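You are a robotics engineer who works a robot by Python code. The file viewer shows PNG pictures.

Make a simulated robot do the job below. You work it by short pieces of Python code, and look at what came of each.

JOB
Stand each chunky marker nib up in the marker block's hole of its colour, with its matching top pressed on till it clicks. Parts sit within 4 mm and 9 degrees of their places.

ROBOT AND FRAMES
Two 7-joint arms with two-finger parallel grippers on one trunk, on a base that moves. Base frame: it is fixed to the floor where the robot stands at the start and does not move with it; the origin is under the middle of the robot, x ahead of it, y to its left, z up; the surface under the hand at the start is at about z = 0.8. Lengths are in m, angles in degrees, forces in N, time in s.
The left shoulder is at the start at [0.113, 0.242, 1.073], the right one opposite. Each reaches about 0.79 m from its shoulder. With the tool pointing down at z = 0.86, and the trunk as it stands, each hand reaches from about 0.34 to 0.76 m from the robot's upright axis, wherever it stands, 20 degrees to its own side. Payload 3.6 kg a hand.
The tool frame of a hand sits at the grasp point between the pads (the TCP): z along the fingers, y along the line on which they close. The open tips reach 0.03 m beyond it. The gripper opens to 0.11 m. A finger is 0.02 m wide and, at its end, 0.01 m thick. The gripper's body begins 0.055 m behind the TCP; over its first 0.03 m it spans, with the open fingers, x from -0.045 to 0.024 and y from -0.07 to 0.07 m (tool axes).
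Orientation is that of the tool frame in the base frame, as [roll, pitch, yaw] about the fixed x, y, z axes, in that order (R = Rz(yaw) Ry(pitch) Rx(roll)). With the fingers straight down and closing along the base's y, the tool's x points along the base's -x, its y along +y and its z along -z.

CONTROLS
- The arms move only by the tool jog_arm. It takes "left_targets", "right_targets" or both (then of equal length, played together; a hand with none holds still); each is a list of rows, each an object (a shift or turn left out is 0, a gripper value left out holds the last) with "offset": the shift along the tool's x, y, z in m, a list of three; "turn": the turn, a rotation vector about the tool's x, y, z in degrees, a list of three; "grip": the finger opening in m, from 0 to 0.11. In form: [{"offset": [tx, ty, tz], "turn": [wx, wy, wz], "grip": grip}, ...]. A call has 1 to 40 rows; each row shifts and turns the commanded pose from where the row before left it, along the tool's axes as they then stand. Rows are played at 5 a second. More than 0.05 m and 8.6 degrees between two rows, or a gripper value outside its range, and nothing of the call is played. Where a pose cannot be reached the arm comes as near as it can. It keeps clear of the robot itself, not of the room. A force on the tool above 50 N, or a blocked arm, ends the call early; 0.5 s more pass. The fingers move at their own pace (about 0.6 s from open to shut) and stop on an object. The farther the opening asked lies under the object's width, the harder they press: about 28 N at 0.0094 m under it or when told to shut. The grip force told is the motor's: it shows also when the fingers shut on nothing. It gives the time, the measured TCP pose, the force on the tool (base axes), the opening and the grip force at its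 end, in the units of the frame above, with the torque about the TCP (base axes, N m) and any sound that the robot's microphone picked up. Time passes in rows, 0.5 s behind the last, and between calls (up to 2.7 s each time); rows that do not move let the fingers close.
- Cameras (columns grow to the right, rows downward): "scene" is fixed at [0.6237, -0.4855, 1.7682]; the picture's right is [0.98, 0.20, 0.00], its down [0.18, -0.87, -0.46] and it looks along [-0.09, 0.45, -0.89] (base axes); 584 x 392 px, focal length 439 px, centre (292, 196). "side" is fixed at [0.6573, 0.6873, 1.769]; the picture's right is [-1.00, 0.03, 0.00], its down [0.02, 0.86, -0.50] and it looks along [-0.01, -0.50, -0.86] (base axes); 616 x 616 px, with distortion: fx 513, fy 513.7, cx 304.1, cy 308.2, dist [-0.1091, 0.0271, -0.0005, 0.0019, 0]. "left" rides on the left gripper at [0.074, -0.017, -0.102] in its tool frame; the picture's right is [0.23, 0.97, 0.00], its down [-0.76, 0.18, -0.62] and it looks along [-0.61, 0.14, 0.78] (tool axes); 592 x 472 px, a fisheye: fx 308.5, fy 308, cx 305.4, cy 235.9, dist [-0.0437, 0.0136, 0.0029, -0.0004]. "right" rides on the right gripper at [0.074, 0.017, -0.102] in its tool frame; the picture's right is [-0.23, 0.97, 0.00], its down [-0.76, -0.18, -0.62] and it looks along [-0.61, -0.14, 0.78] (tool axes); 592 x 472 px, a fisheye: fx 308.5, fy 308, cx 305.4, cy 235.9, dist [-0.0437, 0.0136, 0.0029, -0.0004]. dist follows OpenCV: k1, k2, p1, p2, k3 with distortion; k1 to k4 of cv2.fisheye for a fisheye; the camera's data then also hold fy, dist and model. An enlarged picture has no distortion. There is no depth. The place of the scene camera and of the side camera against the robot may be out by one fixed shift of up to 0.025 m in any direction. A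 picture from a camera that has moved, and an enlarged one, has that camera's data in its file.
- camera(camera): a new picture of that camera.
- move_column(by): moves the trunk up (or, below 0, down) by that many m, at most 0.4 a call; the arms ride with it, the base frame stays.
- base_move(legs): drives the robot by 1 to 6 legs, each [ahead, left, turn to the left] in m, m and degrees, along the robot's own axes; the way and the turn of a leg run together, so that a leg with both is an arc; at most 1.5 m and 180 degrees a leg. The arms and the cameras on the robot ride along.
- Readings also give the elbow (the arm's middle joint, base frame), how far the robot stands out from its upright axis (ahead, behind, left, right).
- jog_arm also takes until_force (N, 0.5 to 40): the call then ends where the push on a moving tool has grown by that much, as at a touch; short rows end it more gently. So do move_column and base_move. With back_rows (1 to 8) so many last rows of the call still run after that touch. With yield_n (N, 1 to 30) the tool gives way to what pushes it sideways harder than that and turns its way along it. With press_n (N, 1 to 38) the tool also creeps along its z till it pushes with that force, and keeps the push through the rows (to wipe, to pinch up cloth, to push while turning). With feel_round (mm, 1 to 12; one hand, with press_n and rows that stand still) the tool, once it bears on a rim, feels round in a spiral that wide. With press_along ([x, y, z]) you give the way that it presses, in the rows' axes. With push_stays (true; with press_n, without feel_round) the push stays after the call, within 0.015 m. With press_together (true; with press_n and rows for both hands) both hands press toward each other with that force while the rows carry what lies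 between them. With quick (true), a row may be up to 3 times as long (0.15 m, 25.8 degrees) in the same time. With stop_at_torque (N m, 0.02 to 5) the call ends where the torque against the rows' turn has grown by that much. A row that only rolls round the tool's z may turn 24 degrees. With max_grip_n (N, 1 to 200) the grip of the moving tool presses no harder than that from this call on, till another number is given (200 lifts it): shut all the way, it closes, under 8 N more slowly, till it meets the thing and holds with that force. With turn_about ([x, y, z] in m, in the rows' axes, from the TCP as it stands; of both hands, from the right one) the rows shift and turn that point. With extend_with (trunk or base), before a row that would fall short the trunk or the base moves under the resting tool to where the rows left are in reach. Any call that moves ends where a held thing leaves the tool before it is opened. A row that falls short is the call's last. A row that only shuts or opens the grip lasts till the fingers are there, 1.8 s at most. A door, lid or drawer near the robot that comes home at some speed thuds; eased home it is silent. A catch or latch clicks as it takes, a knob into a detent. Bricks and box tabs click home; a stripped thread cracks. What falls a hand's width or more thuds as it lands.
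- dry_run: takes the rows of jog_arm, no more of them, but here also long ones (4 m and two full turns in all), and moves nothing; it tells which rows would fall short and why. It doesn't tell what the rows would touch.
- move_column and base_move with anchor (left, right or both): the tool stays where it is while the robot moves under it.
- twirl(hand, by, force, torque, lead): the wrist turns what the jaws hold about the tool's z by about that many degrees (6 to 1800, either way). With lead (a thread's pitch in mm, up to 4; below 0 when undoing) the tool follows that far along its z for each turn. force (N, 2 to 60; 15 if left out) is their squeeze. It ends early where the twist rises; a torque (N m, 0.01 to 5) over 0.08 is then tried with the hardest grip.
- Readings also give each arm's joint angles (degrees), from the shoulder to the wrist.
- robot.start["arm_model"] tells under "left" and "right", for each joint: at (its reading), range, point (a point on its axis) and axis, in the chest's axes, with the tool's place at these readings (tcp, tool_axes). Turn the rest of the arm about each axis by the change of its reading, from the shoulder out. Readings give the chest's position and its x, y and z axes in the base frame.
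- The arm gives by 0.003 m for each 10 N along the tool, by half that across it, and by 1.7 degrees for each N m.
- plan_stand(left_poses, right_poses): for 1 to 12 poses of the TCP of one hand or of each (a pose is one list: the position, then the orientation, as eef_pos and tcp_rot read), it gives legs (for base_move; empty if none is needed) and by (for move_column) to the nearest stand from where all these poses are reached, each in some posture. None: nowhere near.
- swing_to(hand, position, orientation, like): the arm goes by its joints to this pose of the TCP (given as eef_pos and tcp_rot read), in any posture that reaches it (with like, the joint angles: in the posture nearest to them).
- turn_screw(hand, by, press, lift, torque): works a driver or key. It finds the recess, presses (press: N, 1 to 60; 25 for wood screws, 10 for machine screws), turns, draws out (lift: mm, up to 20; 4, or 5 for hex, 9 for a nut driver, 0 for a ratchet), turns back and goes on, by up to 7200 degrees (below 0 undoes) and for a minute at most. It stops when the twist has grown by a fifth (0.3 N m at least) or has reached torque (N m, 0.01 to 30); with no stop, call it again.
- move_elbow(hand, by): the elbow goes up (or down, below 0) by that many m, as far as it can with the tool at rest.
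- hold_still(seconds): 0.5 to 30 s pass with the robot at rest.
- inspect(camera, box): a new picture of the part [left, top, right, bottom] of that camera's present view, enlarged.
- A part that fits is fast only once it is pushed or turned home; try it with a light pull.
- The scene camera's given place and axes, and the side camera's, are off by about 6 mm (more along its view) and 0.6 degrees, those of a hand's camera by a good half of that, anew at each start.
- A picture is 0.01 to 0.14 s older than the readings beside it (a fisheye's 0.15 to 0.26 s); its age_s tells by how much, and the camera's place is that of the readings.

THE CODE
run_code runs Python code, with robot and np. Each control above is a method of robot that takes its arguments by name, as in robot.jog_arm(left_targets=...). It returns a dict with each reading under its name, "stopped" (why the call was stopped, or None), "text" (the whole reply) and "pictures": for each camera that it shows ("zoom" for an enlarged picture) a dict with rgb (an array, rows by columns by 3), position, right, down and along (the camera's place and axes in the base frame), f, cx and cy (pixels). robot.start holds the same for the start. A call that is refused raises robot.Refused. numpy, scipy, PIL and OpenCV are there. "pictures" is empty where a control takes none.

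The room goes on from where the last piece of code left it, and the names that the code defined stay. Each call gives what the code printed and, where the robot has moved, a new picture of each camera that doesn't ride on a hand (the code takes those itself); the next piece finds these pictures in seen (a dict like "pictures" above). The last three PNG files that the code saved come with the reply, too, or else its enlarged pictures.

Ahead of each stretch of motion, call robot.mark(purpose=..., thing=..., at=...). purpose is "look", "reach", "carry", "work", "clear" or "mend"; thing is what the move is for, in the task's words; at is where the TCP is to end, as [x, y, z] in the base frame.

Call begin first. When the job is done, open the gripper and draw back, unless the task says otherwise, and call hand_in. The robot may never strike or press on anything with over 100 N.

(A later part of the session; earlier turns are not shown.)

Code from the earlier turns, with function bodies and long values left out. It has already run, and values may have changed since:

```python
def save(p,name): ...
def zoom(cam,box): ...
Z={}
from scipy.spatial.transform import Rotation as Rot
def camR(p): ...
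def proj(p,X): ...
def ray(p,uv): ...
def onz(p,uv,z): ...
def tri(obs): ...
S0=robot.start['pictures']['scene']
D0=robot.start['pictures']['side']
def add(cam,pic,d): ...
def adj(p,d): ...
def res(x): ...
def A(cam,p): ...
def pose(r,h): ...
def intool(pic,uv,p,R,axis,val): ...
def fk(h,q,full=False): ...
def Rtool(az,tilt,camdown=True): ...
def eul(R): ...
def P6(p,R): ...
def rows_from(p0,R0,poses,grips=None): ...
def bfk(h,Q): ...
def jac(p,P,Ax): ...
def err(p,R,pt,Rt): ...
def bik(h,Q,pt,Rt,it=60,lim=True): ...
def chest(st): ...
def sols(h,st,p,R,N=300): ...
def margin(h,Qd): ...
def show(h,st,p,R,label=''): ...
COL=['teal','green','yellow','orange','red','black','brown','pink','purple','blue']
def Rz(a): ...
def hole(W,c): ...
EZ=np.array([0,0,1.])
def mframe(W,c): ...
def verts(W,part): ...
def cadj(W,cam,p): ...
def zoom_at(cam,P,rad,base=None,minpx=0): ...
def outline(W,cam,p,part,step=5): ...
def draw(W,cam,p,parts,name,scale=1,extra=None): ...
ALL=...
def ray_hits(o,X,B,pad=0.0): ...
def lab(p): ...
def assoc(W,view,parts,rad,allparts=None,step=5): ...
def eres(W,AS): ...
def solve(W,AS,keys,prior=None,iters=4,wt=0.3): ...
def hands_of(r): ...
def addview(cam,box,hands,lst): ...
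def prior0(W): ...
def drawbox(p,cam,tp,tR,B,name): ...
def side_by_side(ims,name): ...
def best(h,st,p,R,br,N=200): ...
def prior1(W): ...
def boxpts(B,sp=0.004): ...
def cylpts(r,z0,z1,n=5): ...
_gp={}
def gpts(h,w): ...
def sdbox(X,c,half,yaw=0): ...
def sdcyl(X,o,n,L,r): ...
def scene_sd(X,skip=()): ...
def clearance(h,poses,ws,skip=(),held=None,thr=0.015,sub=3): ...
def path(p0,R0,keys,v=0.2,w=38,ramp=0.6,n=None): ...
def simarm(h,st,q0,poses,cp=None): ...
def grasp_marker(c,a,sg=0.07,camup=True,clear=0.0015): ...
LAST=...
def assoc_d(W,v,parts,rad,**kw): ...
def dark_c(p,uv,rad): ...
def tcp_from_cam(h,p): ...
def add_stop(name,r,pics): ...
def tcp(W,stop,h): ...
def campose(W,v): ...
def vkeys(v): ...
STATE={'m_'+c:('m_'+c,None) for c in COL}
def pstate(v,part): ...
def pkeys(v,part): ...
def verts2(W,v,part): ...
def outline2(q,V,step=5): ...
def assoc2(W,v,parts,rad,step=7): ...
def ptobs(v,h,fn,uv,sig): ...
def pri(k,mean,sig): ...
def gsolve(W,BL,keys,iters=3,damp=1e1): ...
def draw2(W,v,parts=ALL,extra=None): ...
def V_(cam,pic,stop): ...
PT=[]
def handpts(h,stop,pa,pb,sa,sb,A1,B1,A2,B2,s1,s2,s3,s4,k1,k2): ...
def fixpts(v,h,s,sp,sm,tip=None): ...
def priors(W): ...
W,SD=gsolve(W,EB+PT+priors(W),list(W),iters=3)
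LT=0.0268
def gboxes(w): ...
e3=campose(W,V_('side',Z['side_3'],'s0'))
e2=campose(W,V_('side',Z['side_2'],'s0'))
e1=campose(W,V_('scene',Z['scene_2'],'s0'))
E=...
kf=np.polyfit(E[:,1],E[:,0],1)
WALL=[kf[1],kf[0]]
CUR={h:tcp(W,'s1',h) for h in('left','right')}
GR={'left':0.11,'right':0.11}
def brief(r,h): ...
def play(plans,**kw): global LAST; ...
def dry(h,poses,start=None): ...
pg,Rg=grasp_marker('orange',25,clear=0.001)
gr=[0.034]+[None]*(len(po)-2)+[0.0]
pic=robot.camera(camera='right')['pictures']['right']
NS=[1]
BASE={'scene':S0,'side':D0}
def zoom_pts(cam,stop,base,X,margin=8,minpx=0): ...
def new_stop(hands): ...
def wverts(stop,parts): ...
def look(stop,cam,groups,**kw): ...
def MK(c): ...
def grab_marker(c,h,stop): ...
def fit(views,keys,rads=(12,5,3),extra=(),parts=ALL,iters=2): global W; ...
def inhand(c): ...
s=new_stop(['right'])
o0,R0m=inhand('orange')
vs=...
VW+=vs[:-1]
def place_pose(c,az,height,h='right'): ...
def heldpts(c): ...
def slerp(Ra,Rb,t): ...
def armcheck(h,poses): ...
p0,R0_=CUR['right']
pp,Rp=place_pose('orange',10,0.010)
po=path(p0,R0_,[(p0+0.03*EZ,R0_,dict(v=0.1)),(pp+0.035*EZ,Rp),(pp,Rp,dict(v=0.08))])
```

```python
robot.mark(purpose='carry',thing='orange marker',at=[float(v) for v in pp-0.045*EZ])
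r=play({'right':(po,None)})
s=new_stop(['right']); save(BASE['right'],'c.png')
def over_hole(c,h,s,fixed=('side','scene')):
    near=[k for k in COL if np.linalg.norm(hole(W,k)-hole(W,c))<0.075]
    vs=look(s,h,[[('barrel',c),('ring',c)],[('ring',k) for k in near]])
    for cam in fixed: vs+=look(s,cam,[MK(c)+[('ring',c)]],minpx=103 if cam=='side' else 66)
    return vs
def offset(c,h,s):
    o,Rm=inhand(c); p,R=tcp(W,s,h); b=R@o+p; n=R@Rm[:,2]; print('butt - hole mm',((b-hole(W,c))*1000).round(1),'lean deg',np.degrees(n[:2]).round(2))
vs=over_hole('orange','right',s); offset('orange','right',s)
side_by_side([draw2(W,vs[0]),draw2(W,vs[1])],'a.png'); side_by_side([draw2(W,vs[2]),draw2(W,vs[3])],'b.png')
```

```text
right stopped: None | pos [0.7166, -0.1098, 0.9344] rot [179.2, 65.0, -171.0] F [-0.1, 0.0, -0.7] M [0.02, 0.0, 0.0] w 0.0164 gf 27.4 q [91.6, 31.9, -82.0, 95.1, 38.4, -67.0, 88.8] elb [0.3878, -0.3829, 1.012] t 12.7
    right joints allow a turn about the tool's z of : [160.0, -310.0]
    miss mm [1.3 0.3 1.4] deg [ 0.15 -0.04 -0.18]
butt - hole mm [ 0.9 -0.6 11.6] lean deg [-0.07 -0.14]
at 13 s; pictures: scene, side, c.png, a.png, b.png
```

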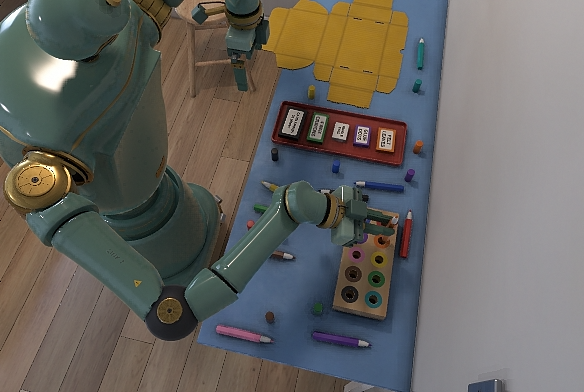

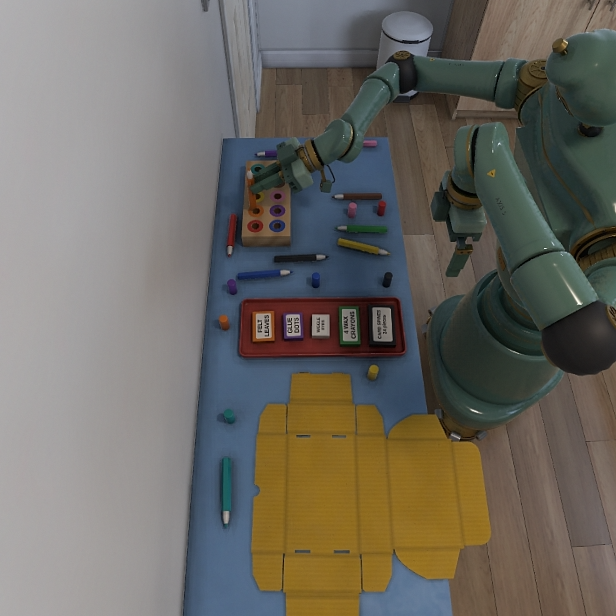

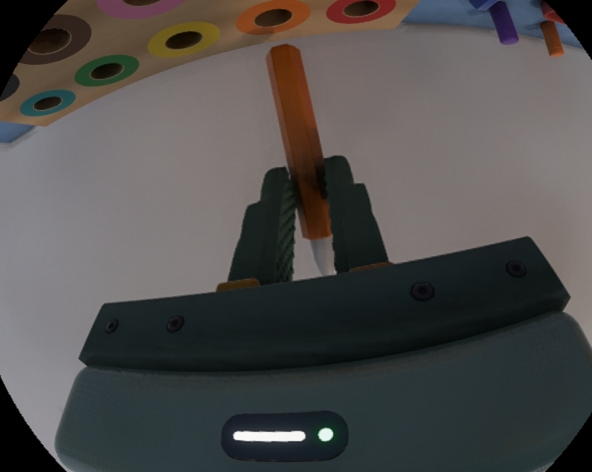

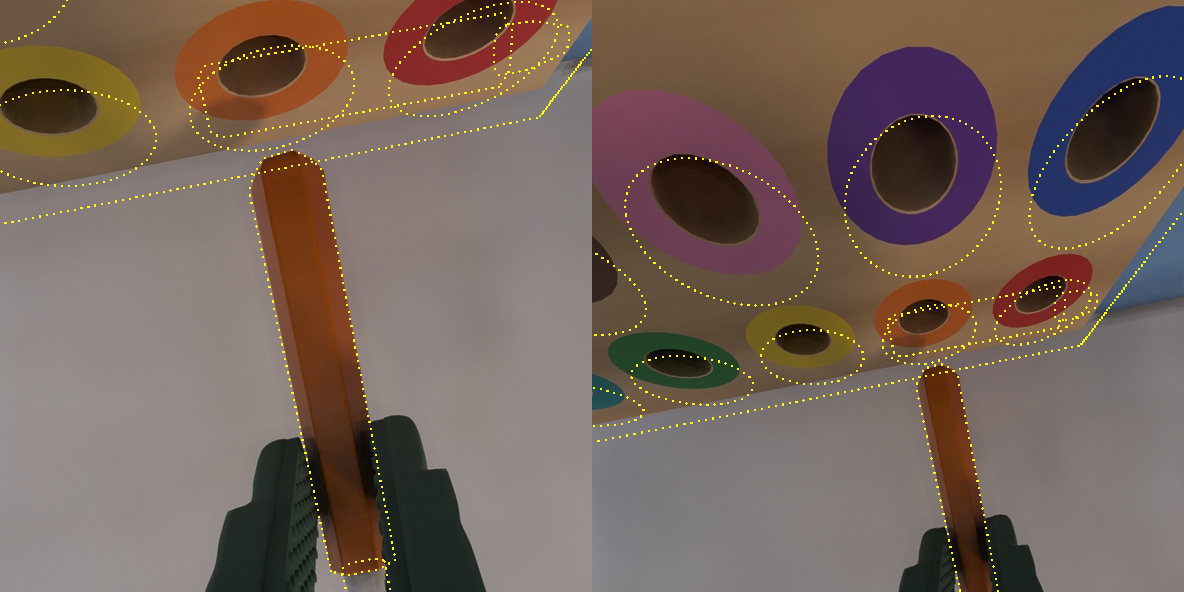

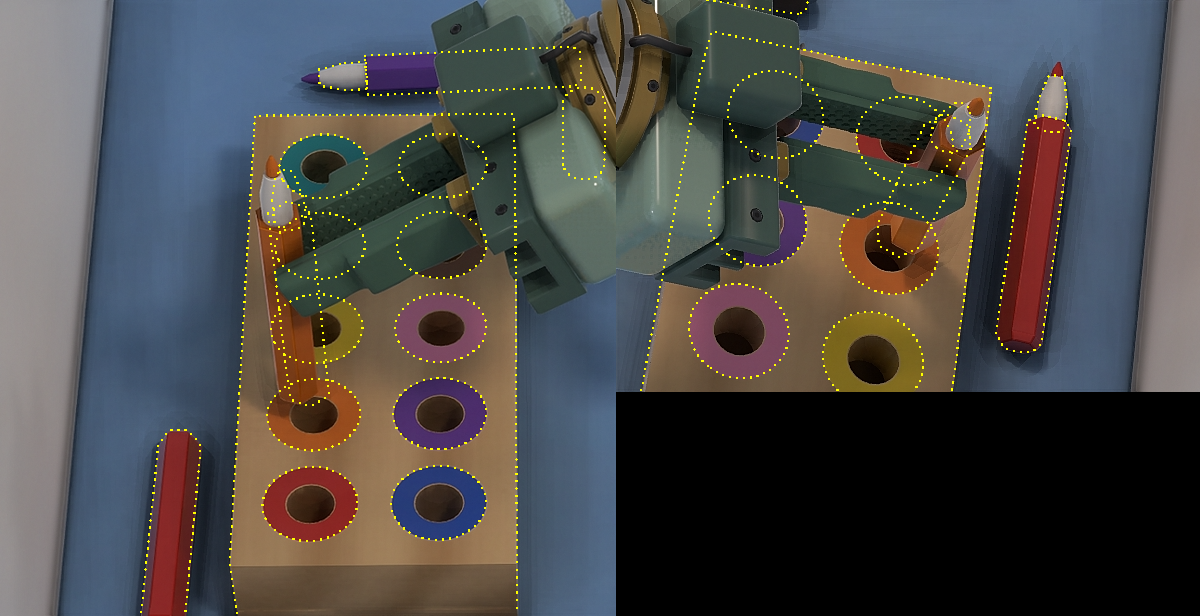

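```python
k=f'd_{s}_right'
vh=vs[:2]; q=campose(W,vs[1])
man=[(vs[1],'purple',(912-592,163)),(vs[1],'pink',(705-592,199)),(vs[1],'blue',(1112-592,130)),(vs[1],'orange',(923-592,316)),(vs[1],'yellow',(802-592,339)),(vs[1],'green',(678-592,364)),(vs[1],'red',(1041-592,296))]
MB=[dict(f=lambda W,v=v,c=c,uv=uv:(proj(campose(W,v),hole(W,c))[0]-uv)/3,keys=[k],wt=1,c=3) for v,c,uv in man]
W,SD=gsolve(W,MB+[pri(k,0,[0.01]*3+[0.004]*3)],[k],iters=4); print(W[k].round(4))
for rad in (8,4):
    BL=[b for v in vs for b in assoc2(W,v,ALL,rad)]; W,SD=gsolve(W,BL+[pri(k,0,[0.01]*3+[0.004]*3)],[k],iters=2); print(W[k].round(4))
offset('orange','right',s)
VW+=vs
EB=[b for v in VW for b in assoc2(W,v,ALL,4)]
W3,SD=gsolve(W,EB+PT+priors(W),[k for k in W],iters=3)
for k in W3:
    if k[:2] not in('m_','c_'): print(k,W3[k].round(4),SD[k].round(4))
print(np.median(np.abs(np.concatenate([b['f'](W3) for b in EB]))),[round(float(np.abs(b['f'](W3)).max()),1) for b in PT])
side_by_side([draw2(W3,vs[0]),draw2(W3,vs[1])],'a.png'); side_by_side([draw2(W3,vs[2]),draw2(W3,vs[3])],'b.png')
```

```text
[ 0.0059  0.0013  0.0047 -0.0007  0.0008  0.0007]
[ 0.0045  0.001   0.0047  0.0001 -0.0016  0.002 ]
[ 0.0045  0.001   0.0047  0.0001 -0.0017  0.0027]
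butt - hole mm [ 5.5  0.5 16.3] lean deg [-0.17 -0.15]
zt [0.7991] [0.0005]
blk [ 0.7118 -0.1512 -0.0103] [0.0004 0.0003 0.0011]
bdim [0.0398 0.05   0.045  0.0184 0.0548 0.1196] [0.0002 0.0001 0.0001 0.     0.0001 0.0002]
mdim [0.0087 0.0948 0.1247 0.0057] [0.     0.0002 0.0003 0.0001]
cdim [0.0091 0.0369] [0.0001 0.0002]
cam_scene [-0.0048 -0.0119 -0.0088 -0.002   0.0021  0.0085] [0.0013 0.0014 0.0012 0.0015 0.0015 0.0009]
cam_side [-0.0042 -0.0005 -0.014   0.0029  0.0075 -0.0001] [0.0012 0.001  0.0015 0.0009 0.001  0.0009]
d_s0_left [ 0.0002 -0.      0.     -0.0006  0.0005  0.0001] [0.0004 0.0004 0.0003 0.0009 0.0013 0.0012]
d_s0_right [-0.0003  0.0001 -0.0004 -0.0004  0.001  -0.0001] [0.0003 0.0003 0.0003 0.001  0.0011 0.0009]
d_s1_left [ 0. -0.  0.  0. -0.  0.] [0.0005 0.0005 0.0005 0.0015 0.0015 0.0015]
d_s1_right [-0.0001 -0.0002 -0.0002 -0.      0.0006 -0.0002] [0.0003 0.0003 0.0003 0.001  0.0012 0.001 ]
mnt_left [-0.0025 -0.0008  0.0084  0.0018  0.0003  0.0037] [0.0004 0.0002 0.0005 0.0009 0.0015 0.0012]
mnt_right [-0.0064 -0.0037  0.0033  0.0007  0.0019 -0.0067] [0.0004 0.0002 0.0005 0.0008 0.0013 0.0009]
g [ 0.0097  0.0298  0.0232 -0.0641  0.0252  0.0459  0.0227  0.055  -0.0742
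  0.0055  0.0168 -0.0489  0.0105  0.0295  0.0008] [0.0001 0.0007 0.0004 0.0006 0.0003 0.0005 0.0005 0.0005 0.0005 0.0001
 0.0005 0.0007 0.0007 0.001  0.0003]
d_s2_left [0. 0. 0. 0. 0. 0.] [0.0005 0.0005 0.0005 0.0015 0.0015 0.0015]
d_s2_right [ 0.0001  0.0002 -0.0006  0.0003 -0.     -0.0004] [0.0003 0.0003 0.0003 0.0011 0.0013 0.001 ]
h_orange [ 6.1800e-02 -2.0000e-04  5.8100e-02 -1.5358e+00 -1.5126e+00  9.7500e-01] [0.0004 0.0002 0.0008 0.0707 0.05   0.0455]
d_s3_left [0. 0. 0. 0. 0. 0.] [0.0005 0.0005 0.0005 0.0015 0.0015 0.0015]
d_s3_right [ 0.0002  0.0001  0.0012  0.0002 -0.0014  0.0008] [0.0004 0.0003 0.0004 0.0011 0.0012 0.0012]
0.24984431407161378 [0.4, 0.5, 0.6, 0.6, 0.5, 0.4, 0.4, 0.3, 0.2, 0.4, 0.3, 3.4, 0.6, 0.4, 0.5, 0.2, 0.4, 0.3, 0.3, 0.1, 0.4, 0.3, 0.9, 0.3, 0.1, 0.4, 1.0, 0.5, 0.6, 0.1, 0.9, 0.8, 0.3, 0.4]
at 13 s; pictures: a.png, b.png
```

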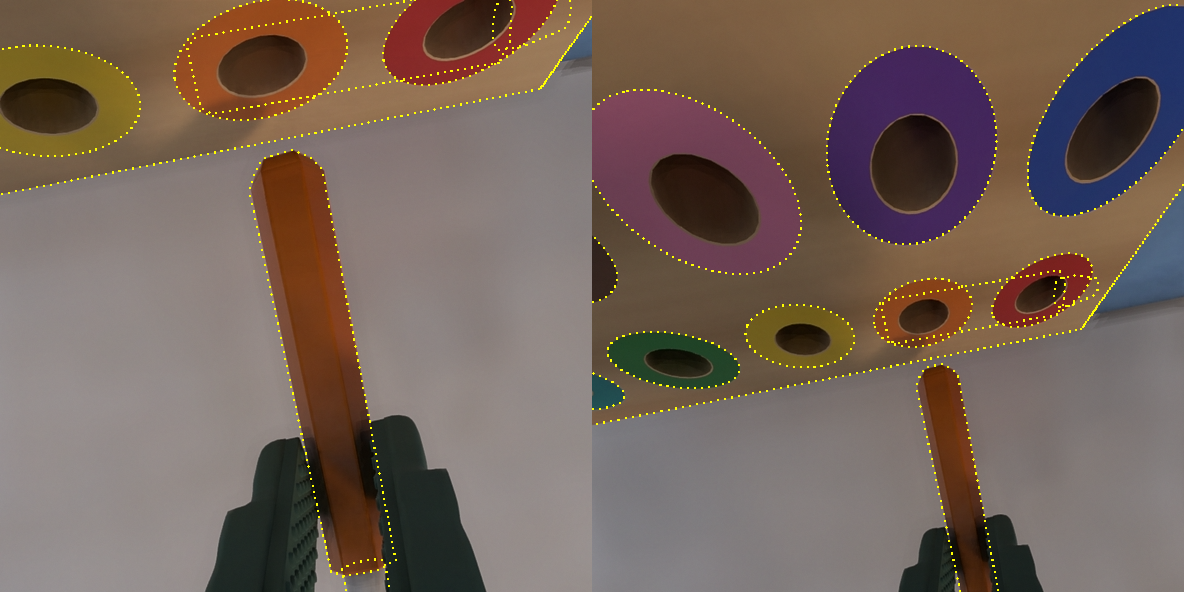

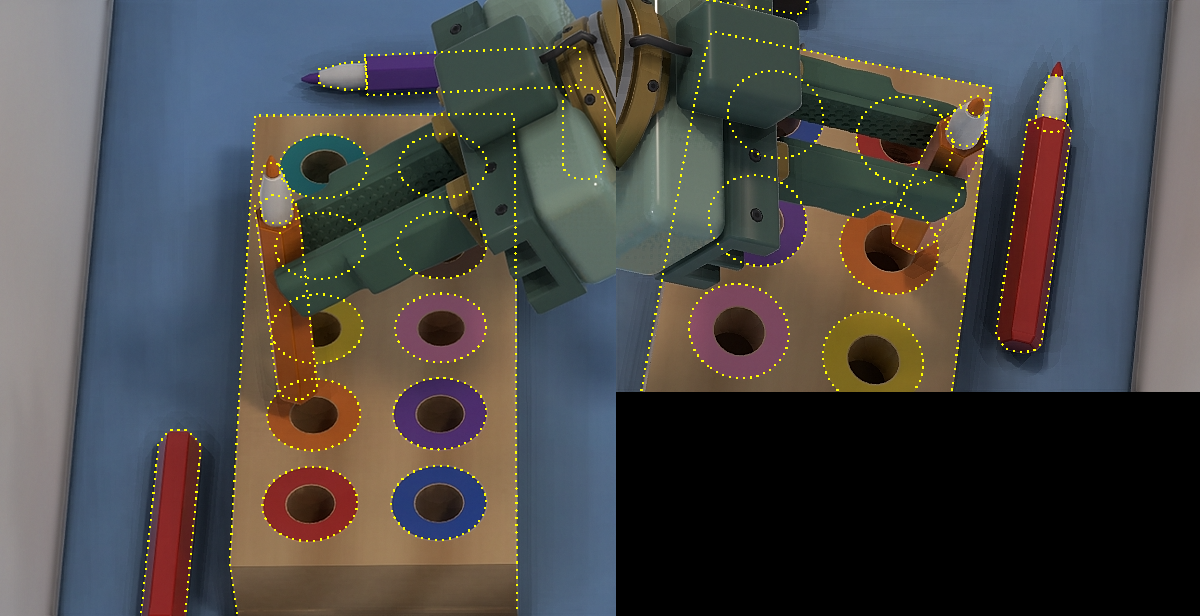

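```python
W=W3; LT=0.030
def gboxes(w):
    B=[((-0.0235,-0.0556,-0.0755),(0.0235,0.0556,-0.0515)),((-0.024,-0.055,-0.107),(0.024,0.055,-0.0755)),((-0.045,-0.026,-0.111),(-0.02,0.026,-0.062)),((-0.037,-0.037,-0.16),(0.037,0.037,-0.107))]
    for s in (1,-1):
        for (x,t,z0,z1) in ((0.0102,0.0112,0.001,LT),(0.011,0.0155,-0.043,0.001),(0.013,0.017,-0.056,-0.043)):
            a,b=sorted((s*w/2,s*(w/2+t))); B.append(((-x,a,z0),(x,b,z1)))
    return np.array(B)
_gp.clear()
offset('orange','right',s)
CUR['right']=tcp(W,s,'right'); p0,R0_=CUR['right']
pp,Rp=place_pose('orange',10,0.0)
hs=[0.012,0.008,0.004,0.0,-0.004,-0.009,-0.014,-0.019,-0.023]+list(np.arange(-0.025,-0.0411,-0.002))
po=[(pp+EZ*z,Rp) for z in hs]; po[0]=(np.r_[(0.3*p0+0.7*pp)[:2],po[0][0][2]],Rp)
print(clearance('right',po[:-3],0.0165,skip=('m_orange',),thr=0.03))
r=play({'right':(po,None)},until_force=4)
print('depth mm',(pp[2]-r['right_eef_pos'][2])*1000)
s=new_stop(['right']); vs=over_hole('orange','right',s); fit(vs,[f'd_{s}_right']); offset('orange','right',s)
side_by_side([draw2(W,vs[0]),draw2(W,vs[2])],'a.png')
```

```text
butt - hole mm [ 5.2  0.5 16.4] lean deg [-0.1  -0.17]
{'fing-block': (23.3, 14.0)}
right stopped: stopped in row 13 (right hand): the force on the tool changed by as much as was asked; the commanded pose now lies on the row's line, as far along as the tool got | pos [0.7105, -0.1104, 0.8921] rot [-179.5, 65.6, -169.7] F [1.0, -0.1, 2.6] M [0.01, -0.06, 0.0] w 0.0164 gf 27.6 q [86.0, 31.6, -82.2, 94.6, 30.5, -65.2, 91.0] elb [0.3777, -0.3829, 0.9861] t 15.8
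    right joints allow a turn about the tool's z of : [160.0, -320.0]
    stopped in row 13 (right hand) : the force on the tool changed by as much as was asked; the commanded pose now lies on the row's line, as far along as the tool got
    miss mm [-0.6  0.7 13.6] deg [-0.27 -0.67 -0.07]
depth mm 27.353384796606317
fit: n 1721 median px 0.19
   d_s4_right [-0.0006  0.0001 -0.0013  0.0005  0.0001 -0.0001] sd [0.0002 0.0001 0.0001 0.0008 0.0009 0.0013]
butt - hole mm [ -0.4  -0.3 -28. ] lean deg [-0.63  0.3 ]
at 16 s; pictures: scene, side, a.png
```

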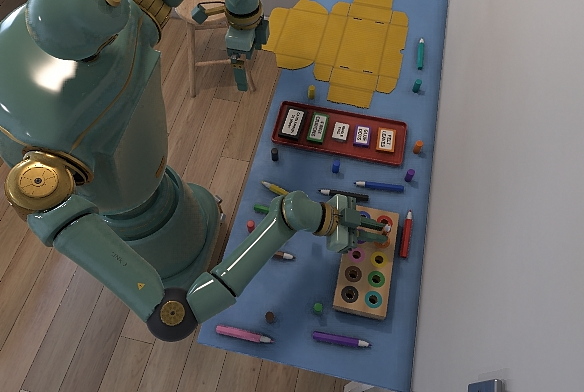

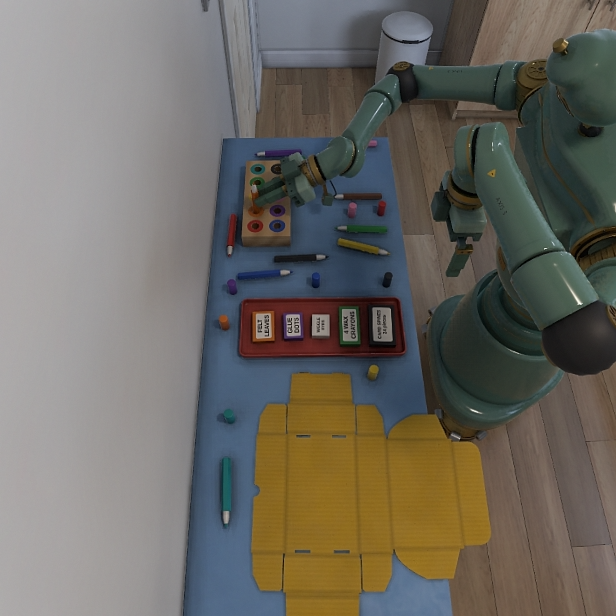

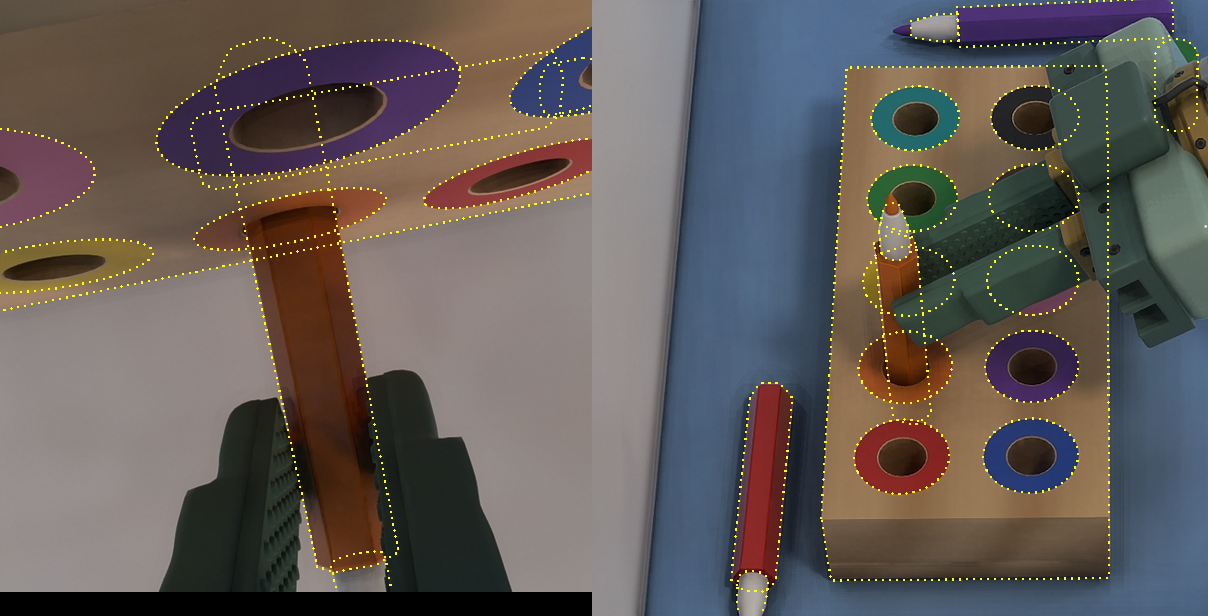

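```python
VW+=vs[:3]
DEPTH=0.028
def cur_m(c):
    k,h=STATE['m_'+c]; return mframe({'m_'+c:W[k],'zt':W['zt'],'mdim':W['mdim']},c)
def cur_c(c):
    k,h=STATE['c_'+c]; m=W[k]; return np.array([m[0],m[1],W['zt'][0] if len(m)==2 else m[2]])
def scene_sd(X,skip=()):
    zt=W['zt'][0]; D={}; b=W[STATE['blk'][0]]
    D['table']=sdbox(X,np.array([0.625,0.4,zt-0.03]),np.array([0.24,0.8,0.03]))
    D['wall']=WALL[0]+WALL[1]*X[:,1]-X[:,0]
    D['block']=sdbox(X,np.array([b[0],b[1],zt+0.02]),np.array([0.055,0.12,0.02]),b[2])
    D['tray']=sdbox(X,np.array([0.597,0.188,zt+0.012]),np.array([0.177,0.074,0.014]),-0.025)
    D['card']=sdbox(X,np.array([0.40,0.55,zt]),np.array([0.10,0.17,0.004]))
    for c in COL:
        if 'm_'+c not in skip and not STATE['m_'+c][1]:
            o,R=cur_m(c); D['m_'+c]=np.minimum(sdcyl(X,o,R[:,2],0.095,0.0087),sdcyl(X,o,R[:,2],0.125,0.0058))
        if 'c_'+c not in skip and not STATE['c_'+c][1]: D['c_'+c]=sdcyl(X,cur_c(c),EZ,0.037,0.009)
    return {k:v for k,v in D.items() if k not in skip}
def set_marker(c,h,s):
    o,Rm=inhand(c); p,R=tcp(W,s,h); Rw=R@Rm; yaw=np.arctan2(Rw[1,0],Rw[0,0])
    W['p_'+c]=np.r_[hole(W,c)-DEPTH*EZ,0,0,(yaw+np.pi/6)%(np.pi/3)-np.pi/6]; STATE['m_'+c]=('p_'+c,None)
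def back_off(h,d=0.035,up=0.02):
    p,R=CUR[h]; f=R[:,2].copy(); f[2]=0; f/=np.linalg.norm(f); return p-f*d+up*EZ
set_marker('orange','right',s); CUR['right']=tcp(W,s,'right')
def plan_marker_pick(h,c,a,via,camup=True,sg=0.07,w0=0.034,release=True,hover=(0.07,12)):
    pg,Rg=grasp_marker(c,a,sg=sg,camup=camup,clear=0.0012); p0,R0_=CUR[h]
    az=np.degrees(np.arctan2(Rg[1,2],Rg[0,2]))
    keys=via+[(pg+hover[0]*EZ,Rtool(az,hover[1],not camup)),(pg+0.015*EZ,Rg,dict(v=0.12)),(pg,Rg,dict(v=0.05))]
    po=([(p0,R0_)] if release else [])+path(p0,R0_,keys); po+=[po[-1]]*2; gr=[w0]+[None]*(len(po)-2)+[0.0]
    print(len(po),clearance(h,po,w0,thr=0.02)); print(armcheck(h,po))
    if len(po)<=40: print(dry(h,po))
    return po,gr,pg
p0,R0_=CUR['right']
po,gr,pg=plan_marker_pick('right','green',25,[(back_off('right'),R0_,dict(v=0.12))])
```

```text
22 {'fing-table': (1.1, 19.0), 'fing-c_pink': (5.1, 18.0), 'fing-m_orange': (8.0, 0.7), 'fing-m_green': (8.3, 17.7), 'fing-m_yellow': (10.1, 19.0)}
arm: min margin 16 at 17 q=[98, 18, -90, 76, 148, -122, 104] end q=[96, 17, -89, 75, 146, -122, 104] err 0.0000 elbow z min 0.98 end elbow [0.41, -0.31, 1.03] wrist x max 0.593
every row is in reach
at 16 s; pictures: scene, side
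```

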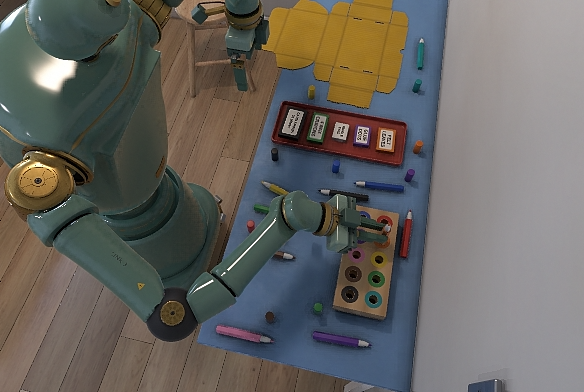

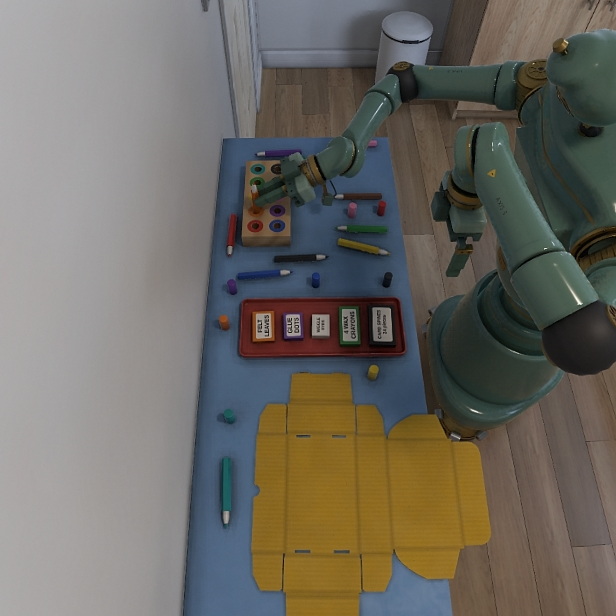

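```python
def mark(p,t,at): robot.mark(purpose=p,thing=t,at=[round(float(v),4) for v in at])
def sync(h,wgt=0.6,s=None):
    """blend my track of the commanded pose with the readings, in free air"""
    s=s or new_stop([h]); p,R=tcp(W,s,h); p0,R0_=CUR[h]
    print('sync',h,((p-p0)*1000).round(1),Rot.from_matrix(R@R0_.T).as_rotvec(degrees=True).round(2))
    CUR[h]=(p0+wgt*(p-p0),slerp(R0_,R,wgt)); return s
def release(h,thing,w,target,v=0.15):
    p0,R0_=CUR[h]; keys=target if isinstance(target,list) else [(target,R0_,dict(v=v,ramp=0.4))]
    po=[(p0,R0_)]+path(p0,R0_,keys); print('release',clearance(h,po,w,thr=0.012))
    mark('clear',thing,po[-1][0]); return play({h:(po,[w]+[None]*(len(po)-1))})
CUR['right']=(np.r_[pp[:2],pp[2]-0.0283],Rp)
r=release('right','orange marker',0.031,back_off('right',0.04,0.02))
s=sync('right')
po,gr,pg=plan_marker_pick('right','green',25,[],w0=0.031,release=False)
mark('reach','green marker',pg); r=play({'right':(po,gr)})
def after_pick(c,h,others=()):
    s=new_stop([h]); grab_marker(c,h,s); o0,_=inhand(c)
    vs=look(s,h,[MK(c)]+list(others))+look(s,'side',[MK(c)],minpx=103)
    fit(vs,['h_'+c,f'd_{s}_{h}']); o,Rm=inhand(c); print('in hand: butt',o.round(4),'moved mm',((o-o0)*1000).round(1),'axis',Rm[:,2].round(3),'hex x',Rm[:,0].round(2))
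    side_by_side([draw2(W,vs[0]),draw2(W,vs[-1])],'a.png'); return s,vs
s,vs=after_pick('green','right',[MK('yellow'),MK('brown'),[('cap','pink')]])
```

```text
release {'fing-m_orange': (6.8, 0.0)}
right stopped: None | pos [0.6702, -0.1176, 0.912] rot [-179.5, 65.1, -169.8] F [-0.3, -0.4, 0.1] M [0.0, 0.04, 0.01] w 0.0311 gf 0.2 q [85.4, 36.4, -80.0, 106.4, 34.7, -74.2, 93.6] elb [0.3664, -0.4053, 0.9886] t 17.0
    right joints allow a turn about the tool's z of : [160.0, -320.0]
    miss mm [-1.5  0.4  0.8] deg [-0.36 -0.18 -0.17]
sync right [-1.2  0.2  1.1] [-0.42 -0.18 -0.12]
20 {'fing-table': (1.1, 17.0), 'fing-c_pink': (6.6, 16.3), 'fing-m_green': (6.8, 16.3), 'fing-m_yellow': (11.5, 17.0)}
arm: min margin 16 at 15 q=[98, 18, -89, 76, 148, -122, 105] end q=[96, 17, -89, 75, 146, -122, 104] err 0.0000 elbow z min 0.99 end elbow [0.41, -0.31, 1.03] wrist x max 0.593
every row is in reach
right stopped: None | pos [0.5129, -0.075, 0.8336] rot [179.8, -25.1, 176.7] F [-0.3, 0.3, -0.4] M [0.03, -0.01, 0.03] w 0.0161 gf 28.1 q [98.0, 17.5, -91.5, 75.2, 147.0, -119.3, 102.1] elb [0.417, -0.3075, 1.0367] t 21.3
    right joints allow a turn about the tool's z of : [90.0, -310.0]
    miss mm [0.3 0.5 1.8] deg [ 0.19  0.09 -0.09]
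fit: n 1106 median px 0.45
   h_green [ 6.3100e-02 -6.0000e-04  5.8100e-02 -1.5205e+00 -1.5248e+00  9.5800e-01] sd [0.0003 0.0002 0.0009 0.0268 0.0185 0.0199]
   d_s6_right [-0.0003  0.0001 -0.0007 -0.0003  0.0001  0.0004] sd [0.0001 0.0001 0.0002 0.0013 0.0014 0.0012]
in hand: butt [ 0.0631 -0.0006  0.0581] moved mm [ 0.1  0.  -0.9] axis [-0.905  0.007 -0.425] hex x [0.   1.   0.01]
at 21 s; pictures: scene, side, a.png
```

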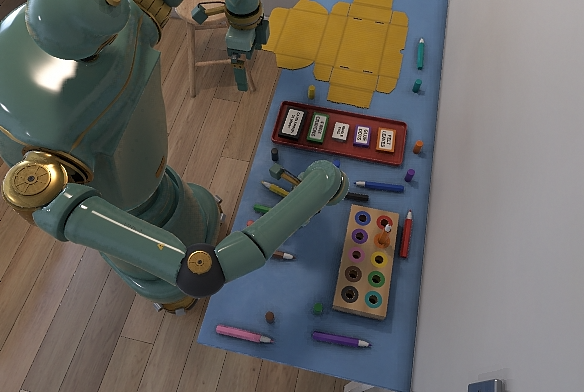

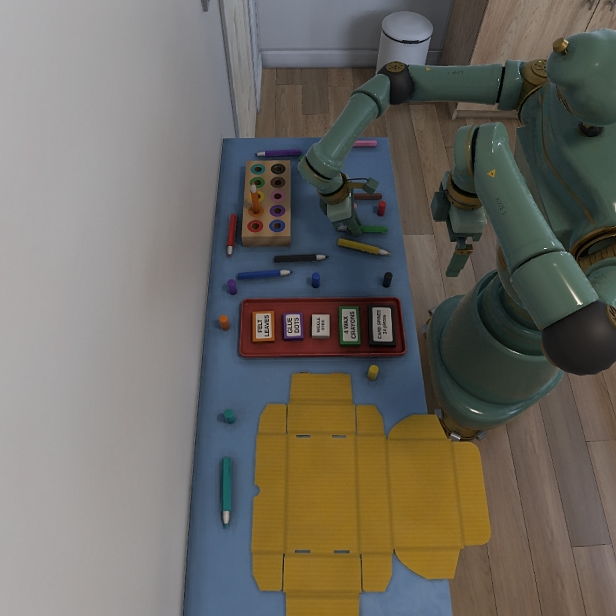

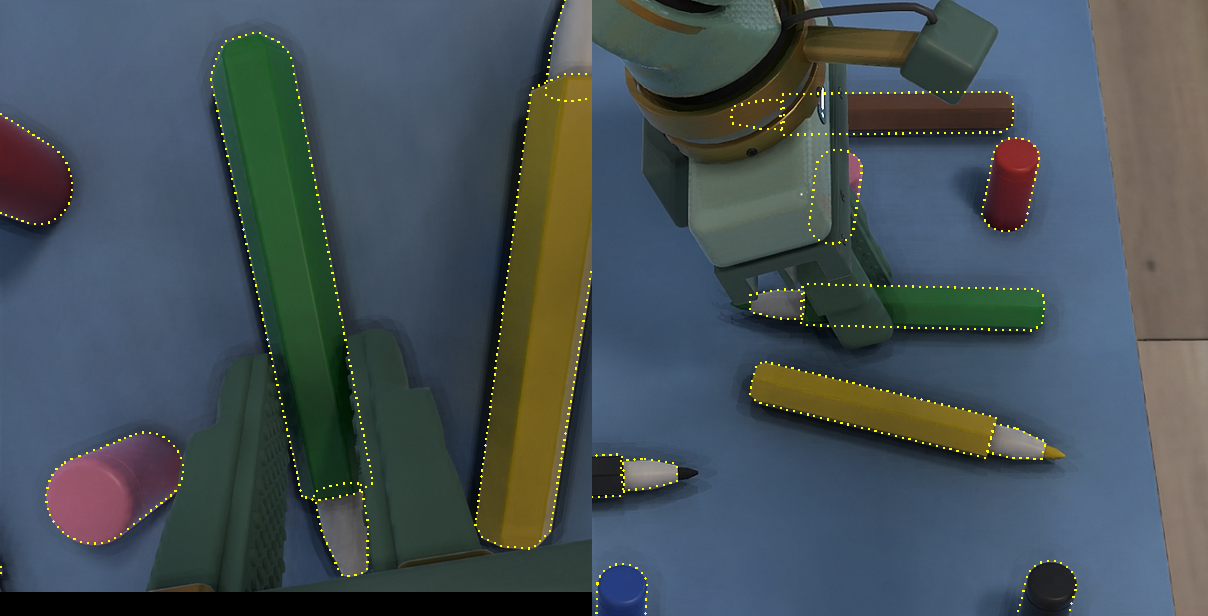

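```python
VW+=vs
def plan_carry(c,h,az,via=None,lift=0.03,hover=0.008,up=0.035):
    p0,R0_=CUR[h]; pp,Rp=place_pose(c,az,hover)
    keys=([(p0+lift*EZ,R0_,dict(v=0.1))] if lift else [])+(via or [])+[(pp+up*EZ,Rp),(pp,Rp,dict(v=0.08))]
    po=path(p0,R0_,keys); print(len(po),clearance(h,po,0.0165,held=heldpts(c),thr=0.025)); print(armcheck(h,po))
    txt=dry(h,po) if len(po)<=40 else 'too long'; print(txt); return po,txt=='every row is in reach'
def check_over(c,h,fixed=('side','scene')):
    s=new_stop([h]); vs=over_hole(c,h,s,fixed); k='h_'+c
    fit(vs,[f'd_{s}_{h}',k],extra=[pri(k,W[k].copy(),[0.0004]*3+[0.006]*3)]); offset(c,h,s)
    side_by_side([draw2(W,vs[0])]+[draw2(W,v) for v in vs[-len(fixed):]],'a.png'); return s,vs
def insert(c,h,az,s):
    CUR[h]=tcp(W,s,h); p0,R0_=CUR[h]; pp,Rp=place_pose(c,az,0.0); z0=p0[2]-pp[2]
    hs=list(np.linspace(z0,-0.0235,int(np.ceil((z0+0.0235)/0.0048))+1)[1:])+[-0.026,-0.028,-0.030,-0.032]
    po=[(pp+EZ*z,Rp) for z in hs]
    r=play({h:(po,None)},until_force=4); d=pp[2]-r[h+'_eef_pos'][2]; print('depth mm',round(d*1000,1))
    s=new_stop([h]); vs=over_hole(c,h,s,('side',)); fit(vs,[f'd_{s}_{h}']); offset(c,h,s)
    CUR[h]=(np.r_[pp[:2],tcp(W,s,h)[0][2]-0.0004],Rp); side_by_side([draw2(W,vs[0]),draw2(W,vs[-1])],'b.png')
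    return s,d
sync('right',s=s)
po,ok=plan_carry('green','right',8)
if ok:
    mark('carry','green marker',po[-1][0]-0.036*EZ); play({'right':(po,None)}); s,vs=check_over('green','right')
```

```text
sync right [0.1 0.5 0.8] [ 0.14  0.2  -0.03]
19 {'held-c_pink': (-5.5, 5.7), 'held-table': (4.9, 0.0), 'held-block': (7.8, 18.0), 'fing-table': (8.0, 0.0), 'fing-c_pink': (11.9, 3.0), 'fing-m_yellow': (18.9, 0.0), 'held-m_yellow': (24.8, 0.0)}
arm: min margin 14 at 1 q=[100, 18, -91, 77, 150, -121, 104] end q=[82, 43, -70, 100, 39, -63, 77] err 0.0000 elbow z min 0.99 end elbow [0.34, -0.43, 0.99] wrist x max 0.593
every row is in reach
right stopped: None | pos [0.7117, -0.199, 0.9279] rot [179.0, 65.0, -173.0] F [-0.1, 0.3, -0.8] M [0.0, 0.0, 0.02] w 0.0161 gf 27.7 q [81.7, 42.9, -69.8, 99.4, 38.5, -62.3, 77.4] elb [0.3452, -0.4354, 0.9869] t 25.6
    right joints allow a turn about the tool's z of : [170.0, -310.0]
    miss mm [ 1.   1.  -0.8] deg [ 0.06 -0.18  0.09]
fit: n 1524 median px 0.39
   d_s7_right [-0.0016  0.0001 -0.0008  0.0001  0.0005  0.0002] sd [0.0003 0.0002 0.0001 0.0011 0.0013 0.0013]
   h_green [ 6.3200e-02 -3.0000e-04  5.8000e-02 -1.5218e+00 -1.5259e+00  9.5730e-01] sd [0.0003 0.0002 0.0003 0.0054 0.0049 0.005 ]
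butt - hole mm [-0.1  1.   7.2] lean deg [-0.19 -0.09]
at 26 s; pictures: scene, side, a.png
```

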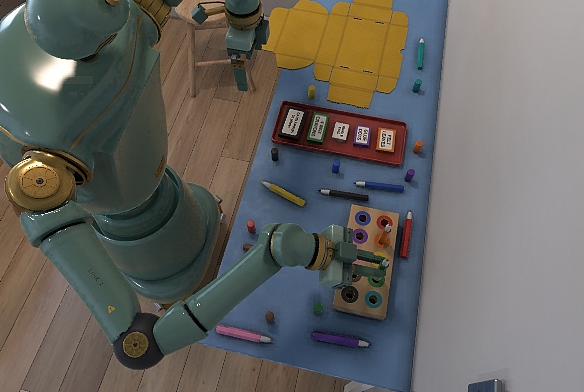

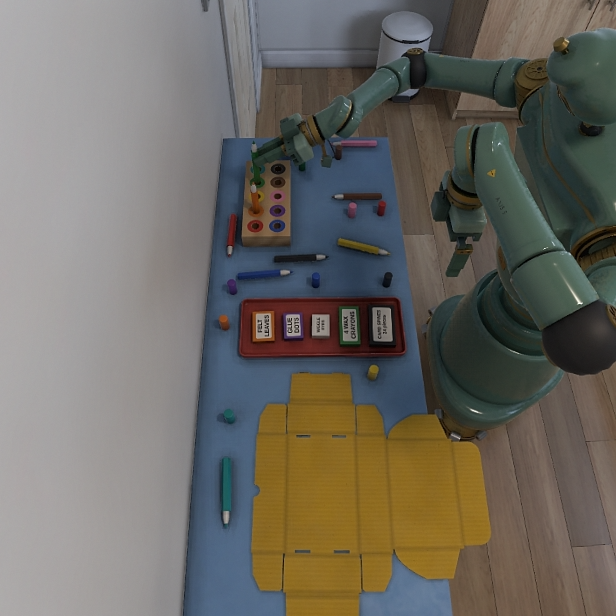

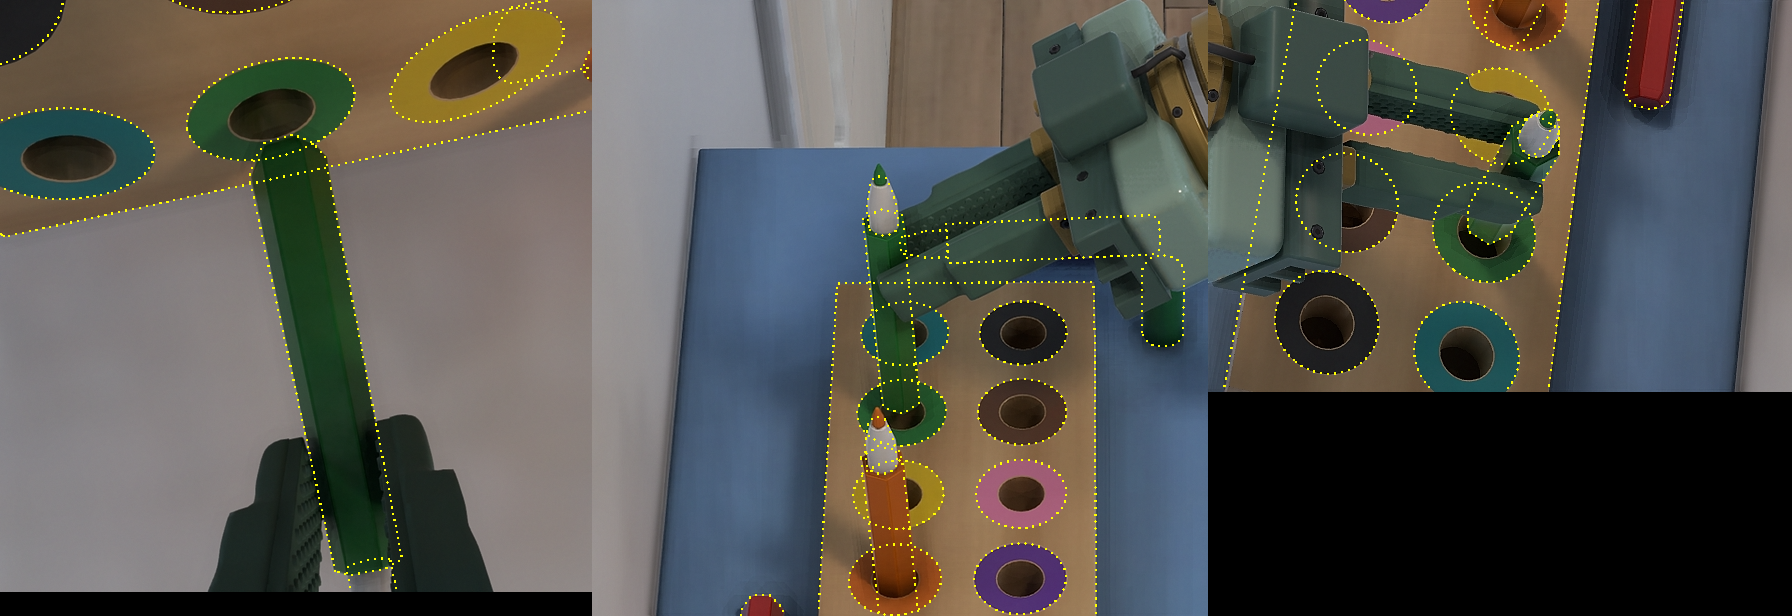

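```python
VW+=vs
v2=look(s,'side',[[('cap','pink')]],minpx=103)+look(s,'scene',[[('cap','pink')]],minpx=66)
side_by_side([draw2(W,v) for v in v2],'a.png')
Wt,SD=gsolve(W,[b for v in v2[:1] for b in assoc2(W,v,[('cap','pink')],10)],['c_pink']); print((Wt['c_pink']-W['c_pink'])*1000)
```

```text
[-0.05057935 -0.08762086]
at 26 s; pictures: a.png
```

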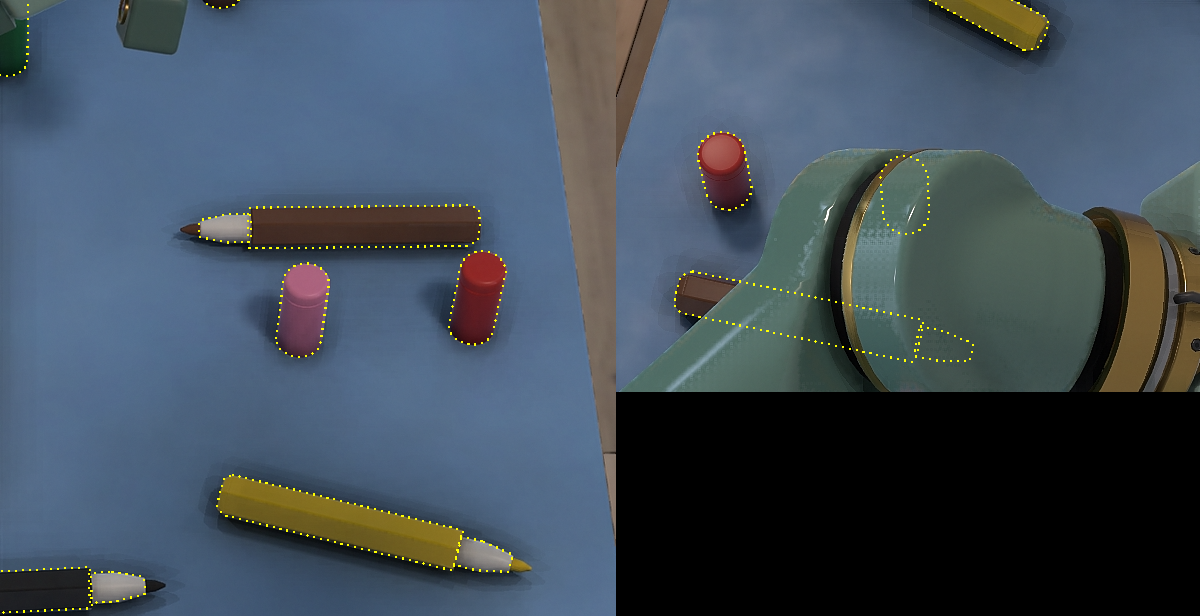

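```python
def gate(h,po,w,held=None,need=0.012,skip=()):
    ws=np.broadcast_to(w,len(po)); C=clearance(h,po,ws,held=held,thr=0.025,skip=skip)
    a=clearance(h,[CUR[h]],ws[0],held=held,thr=0.05,skip=skip); b=clearance(h,po[-1:],ws[-1],held=held,thr=0.05,skip=skip); bad={}
    for k,(m,i) in C.items():
        lim=min(need*1000,a.get(k,(99,))[0]-1.5,b.get(k,(99,))[0]-1.5)
        if m<max(lim,0.3): bad[k]=(m,i)
    print(len(po),'rows; clearance',C, 'BAD '+str(bad) if bad else 'ok'); return not bad
def plan_carry(c,h,az,via=None,lift=0.05,hover=0.008,up=0.035):
    p0,R0_=CUR[h]; pp,Rp=place_pose(c,az,hover)
    keys=([(p0+lift*EZ,slerp(R0_,Rp,0.08),dict(v=0.12))] if lift else [])+(via or [])+[(pp+up*EZ,Rp),(pp,Rp,dict(v=0.08))]
    po=path(p0,R0_,keys); ok=gate(h,po,0.0165,held=heldpts(c)); print(armcheck(h,po))
    txt=dry(h,po) if len(po)<=40 else 'too long'; print(txt); return po,ok and txt=='every row is in reach'
def plan_marker_pick(h,c,a,via,camup=True,sg=0.07,w0=0.031,hover=(0.07,12),pose_=None):
    pg,Rg=pose_ or grasp_marker(c,a,sg=sg,camup=camup,clear=0.001); p0,R0_=CUR[h]
    az=np.degrees(np.arctan2(Rg[1,2],Rg[0,2]))
    keys=via+[(pg+hover[0]*EZ,Rtool(az,hover[1],not camup)),(pg+0.015*EZ,Rg,dict(v=0.12,ov=0.7)),(pg,Rg,dict(v=0.05))]
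    po=path(p0,R0_,keys); po+=[po[-1]]*2; gr=[w0]+[None]*(len(po)-2)+[0.0]
    ok=gate(h,po,w0); print(armcheck(h,po)); txt=dry(h,po) if len(po)<=40 else 'too long'; print(txt)
    return po,gr,ok and txt=='every row is in reach'
s,d=insert('green','right',8,s)
if d>0.025:
    set_marker('green','right',s)
    r=release('right','green marker',0.031,back_off('right',0.04,0.02)); s=sync('right')
    for a in (30,35):
        print(a); po,gr,ok=plan_marker_pick('right','yellow',a,[],camup=False,hover=(0.075,a))
```

```text
right stopped: stopped in row 11 (right hand): the force on the tool changed by as much as was asked; the commanded pose now lies on the row's line, as far along as the tool got | pos [0.7121, -0.1995, 0.8929] rot [179.0, 65.1, -172.8] F [-1.2, -0.5, 2.5] M [0.01, 0.0, -0.01] w 0.0161 gf 27.9 q [77.4, 42.1, -69.9, 97.2, 32.4, -58.6, 78.2] elb [0.3387, -0.4326, 0.9662] t 28.4
    right joints allow a turn about the tool's z of : [180.0, -310.0]
    stopped in row 11 (right hand) : the force on the tool changed by as much as was asked; the commanded pose now lies on the row's line, as far along as the tool got
    miss mm [1.1 0.7 4.1] deg [ 0.09 -0.37  0.28]
depth mm 27.9
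fit: n 790 median px 0.44
   d_s8_right [-0.0002  0.     -0.0003  0.0001  0.     -0.    ] sd [0.0004 0.0003 0.0003 0.0014 0.0015 0.0015]
butt - hole mm [  1.6   0.9 -26.9] lean deg [-0.38 -0.06]
release {'fing-m_green': (6.6, 0.7)}
right stopped: None | pos [0.6723, -0.207, 0.9135] rot [179.0, 64.4, -172.9] F [-0.1, -0.1, -0.7] M [-0.02, 0.0, 0.0] w 0.0313 gf 0.1 q [76.2, 47.7, -67.9, 108.7, 36.1, -66.0, 81.4] elb [0.3179, -0.4558, 0.9731] t 29.8
    right joints allow a turn about the tool's z of : [170.0, -310.0]
    miss mm [ 0.9 -1.2  0.1] deg [0.   0.33 0.18]
sync right [ 0.9 -1.1 -0.2] [-0.01  0.21  0.22]
30
17 rows; clearance {'fing-table': (0.9, 14.0), 'fing-m_yellow': (6.8, 13.0)} ok
arm: min margin 1 at 8 q=[99, 11, -86, 116, 113, -142, 171] end q=[99, 10, -100, 113, 98, -123, 165] err 0.0000 elbow z min 0.95 end elbow [0.42, -0.27, 1.04] wrist x max 0.498
every row is in reach
35
17 rows; clearance {'fing-table': (0.9, 14.0), 'fing-m_yellow': (6.8, 12.7)} ok
arm: min margin 0 at 8 q=[106, 10, -94, 118, 109, -135, 172] end q=[108, 5, -110, 114, 96, -115, 170] err 0.0007 elbow z min 0.94 end elbow [0.43, -0.24, 1.08] wrist x max 0.498
every row is in reach
at 30 s; pictures: scene, side, b.png
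```

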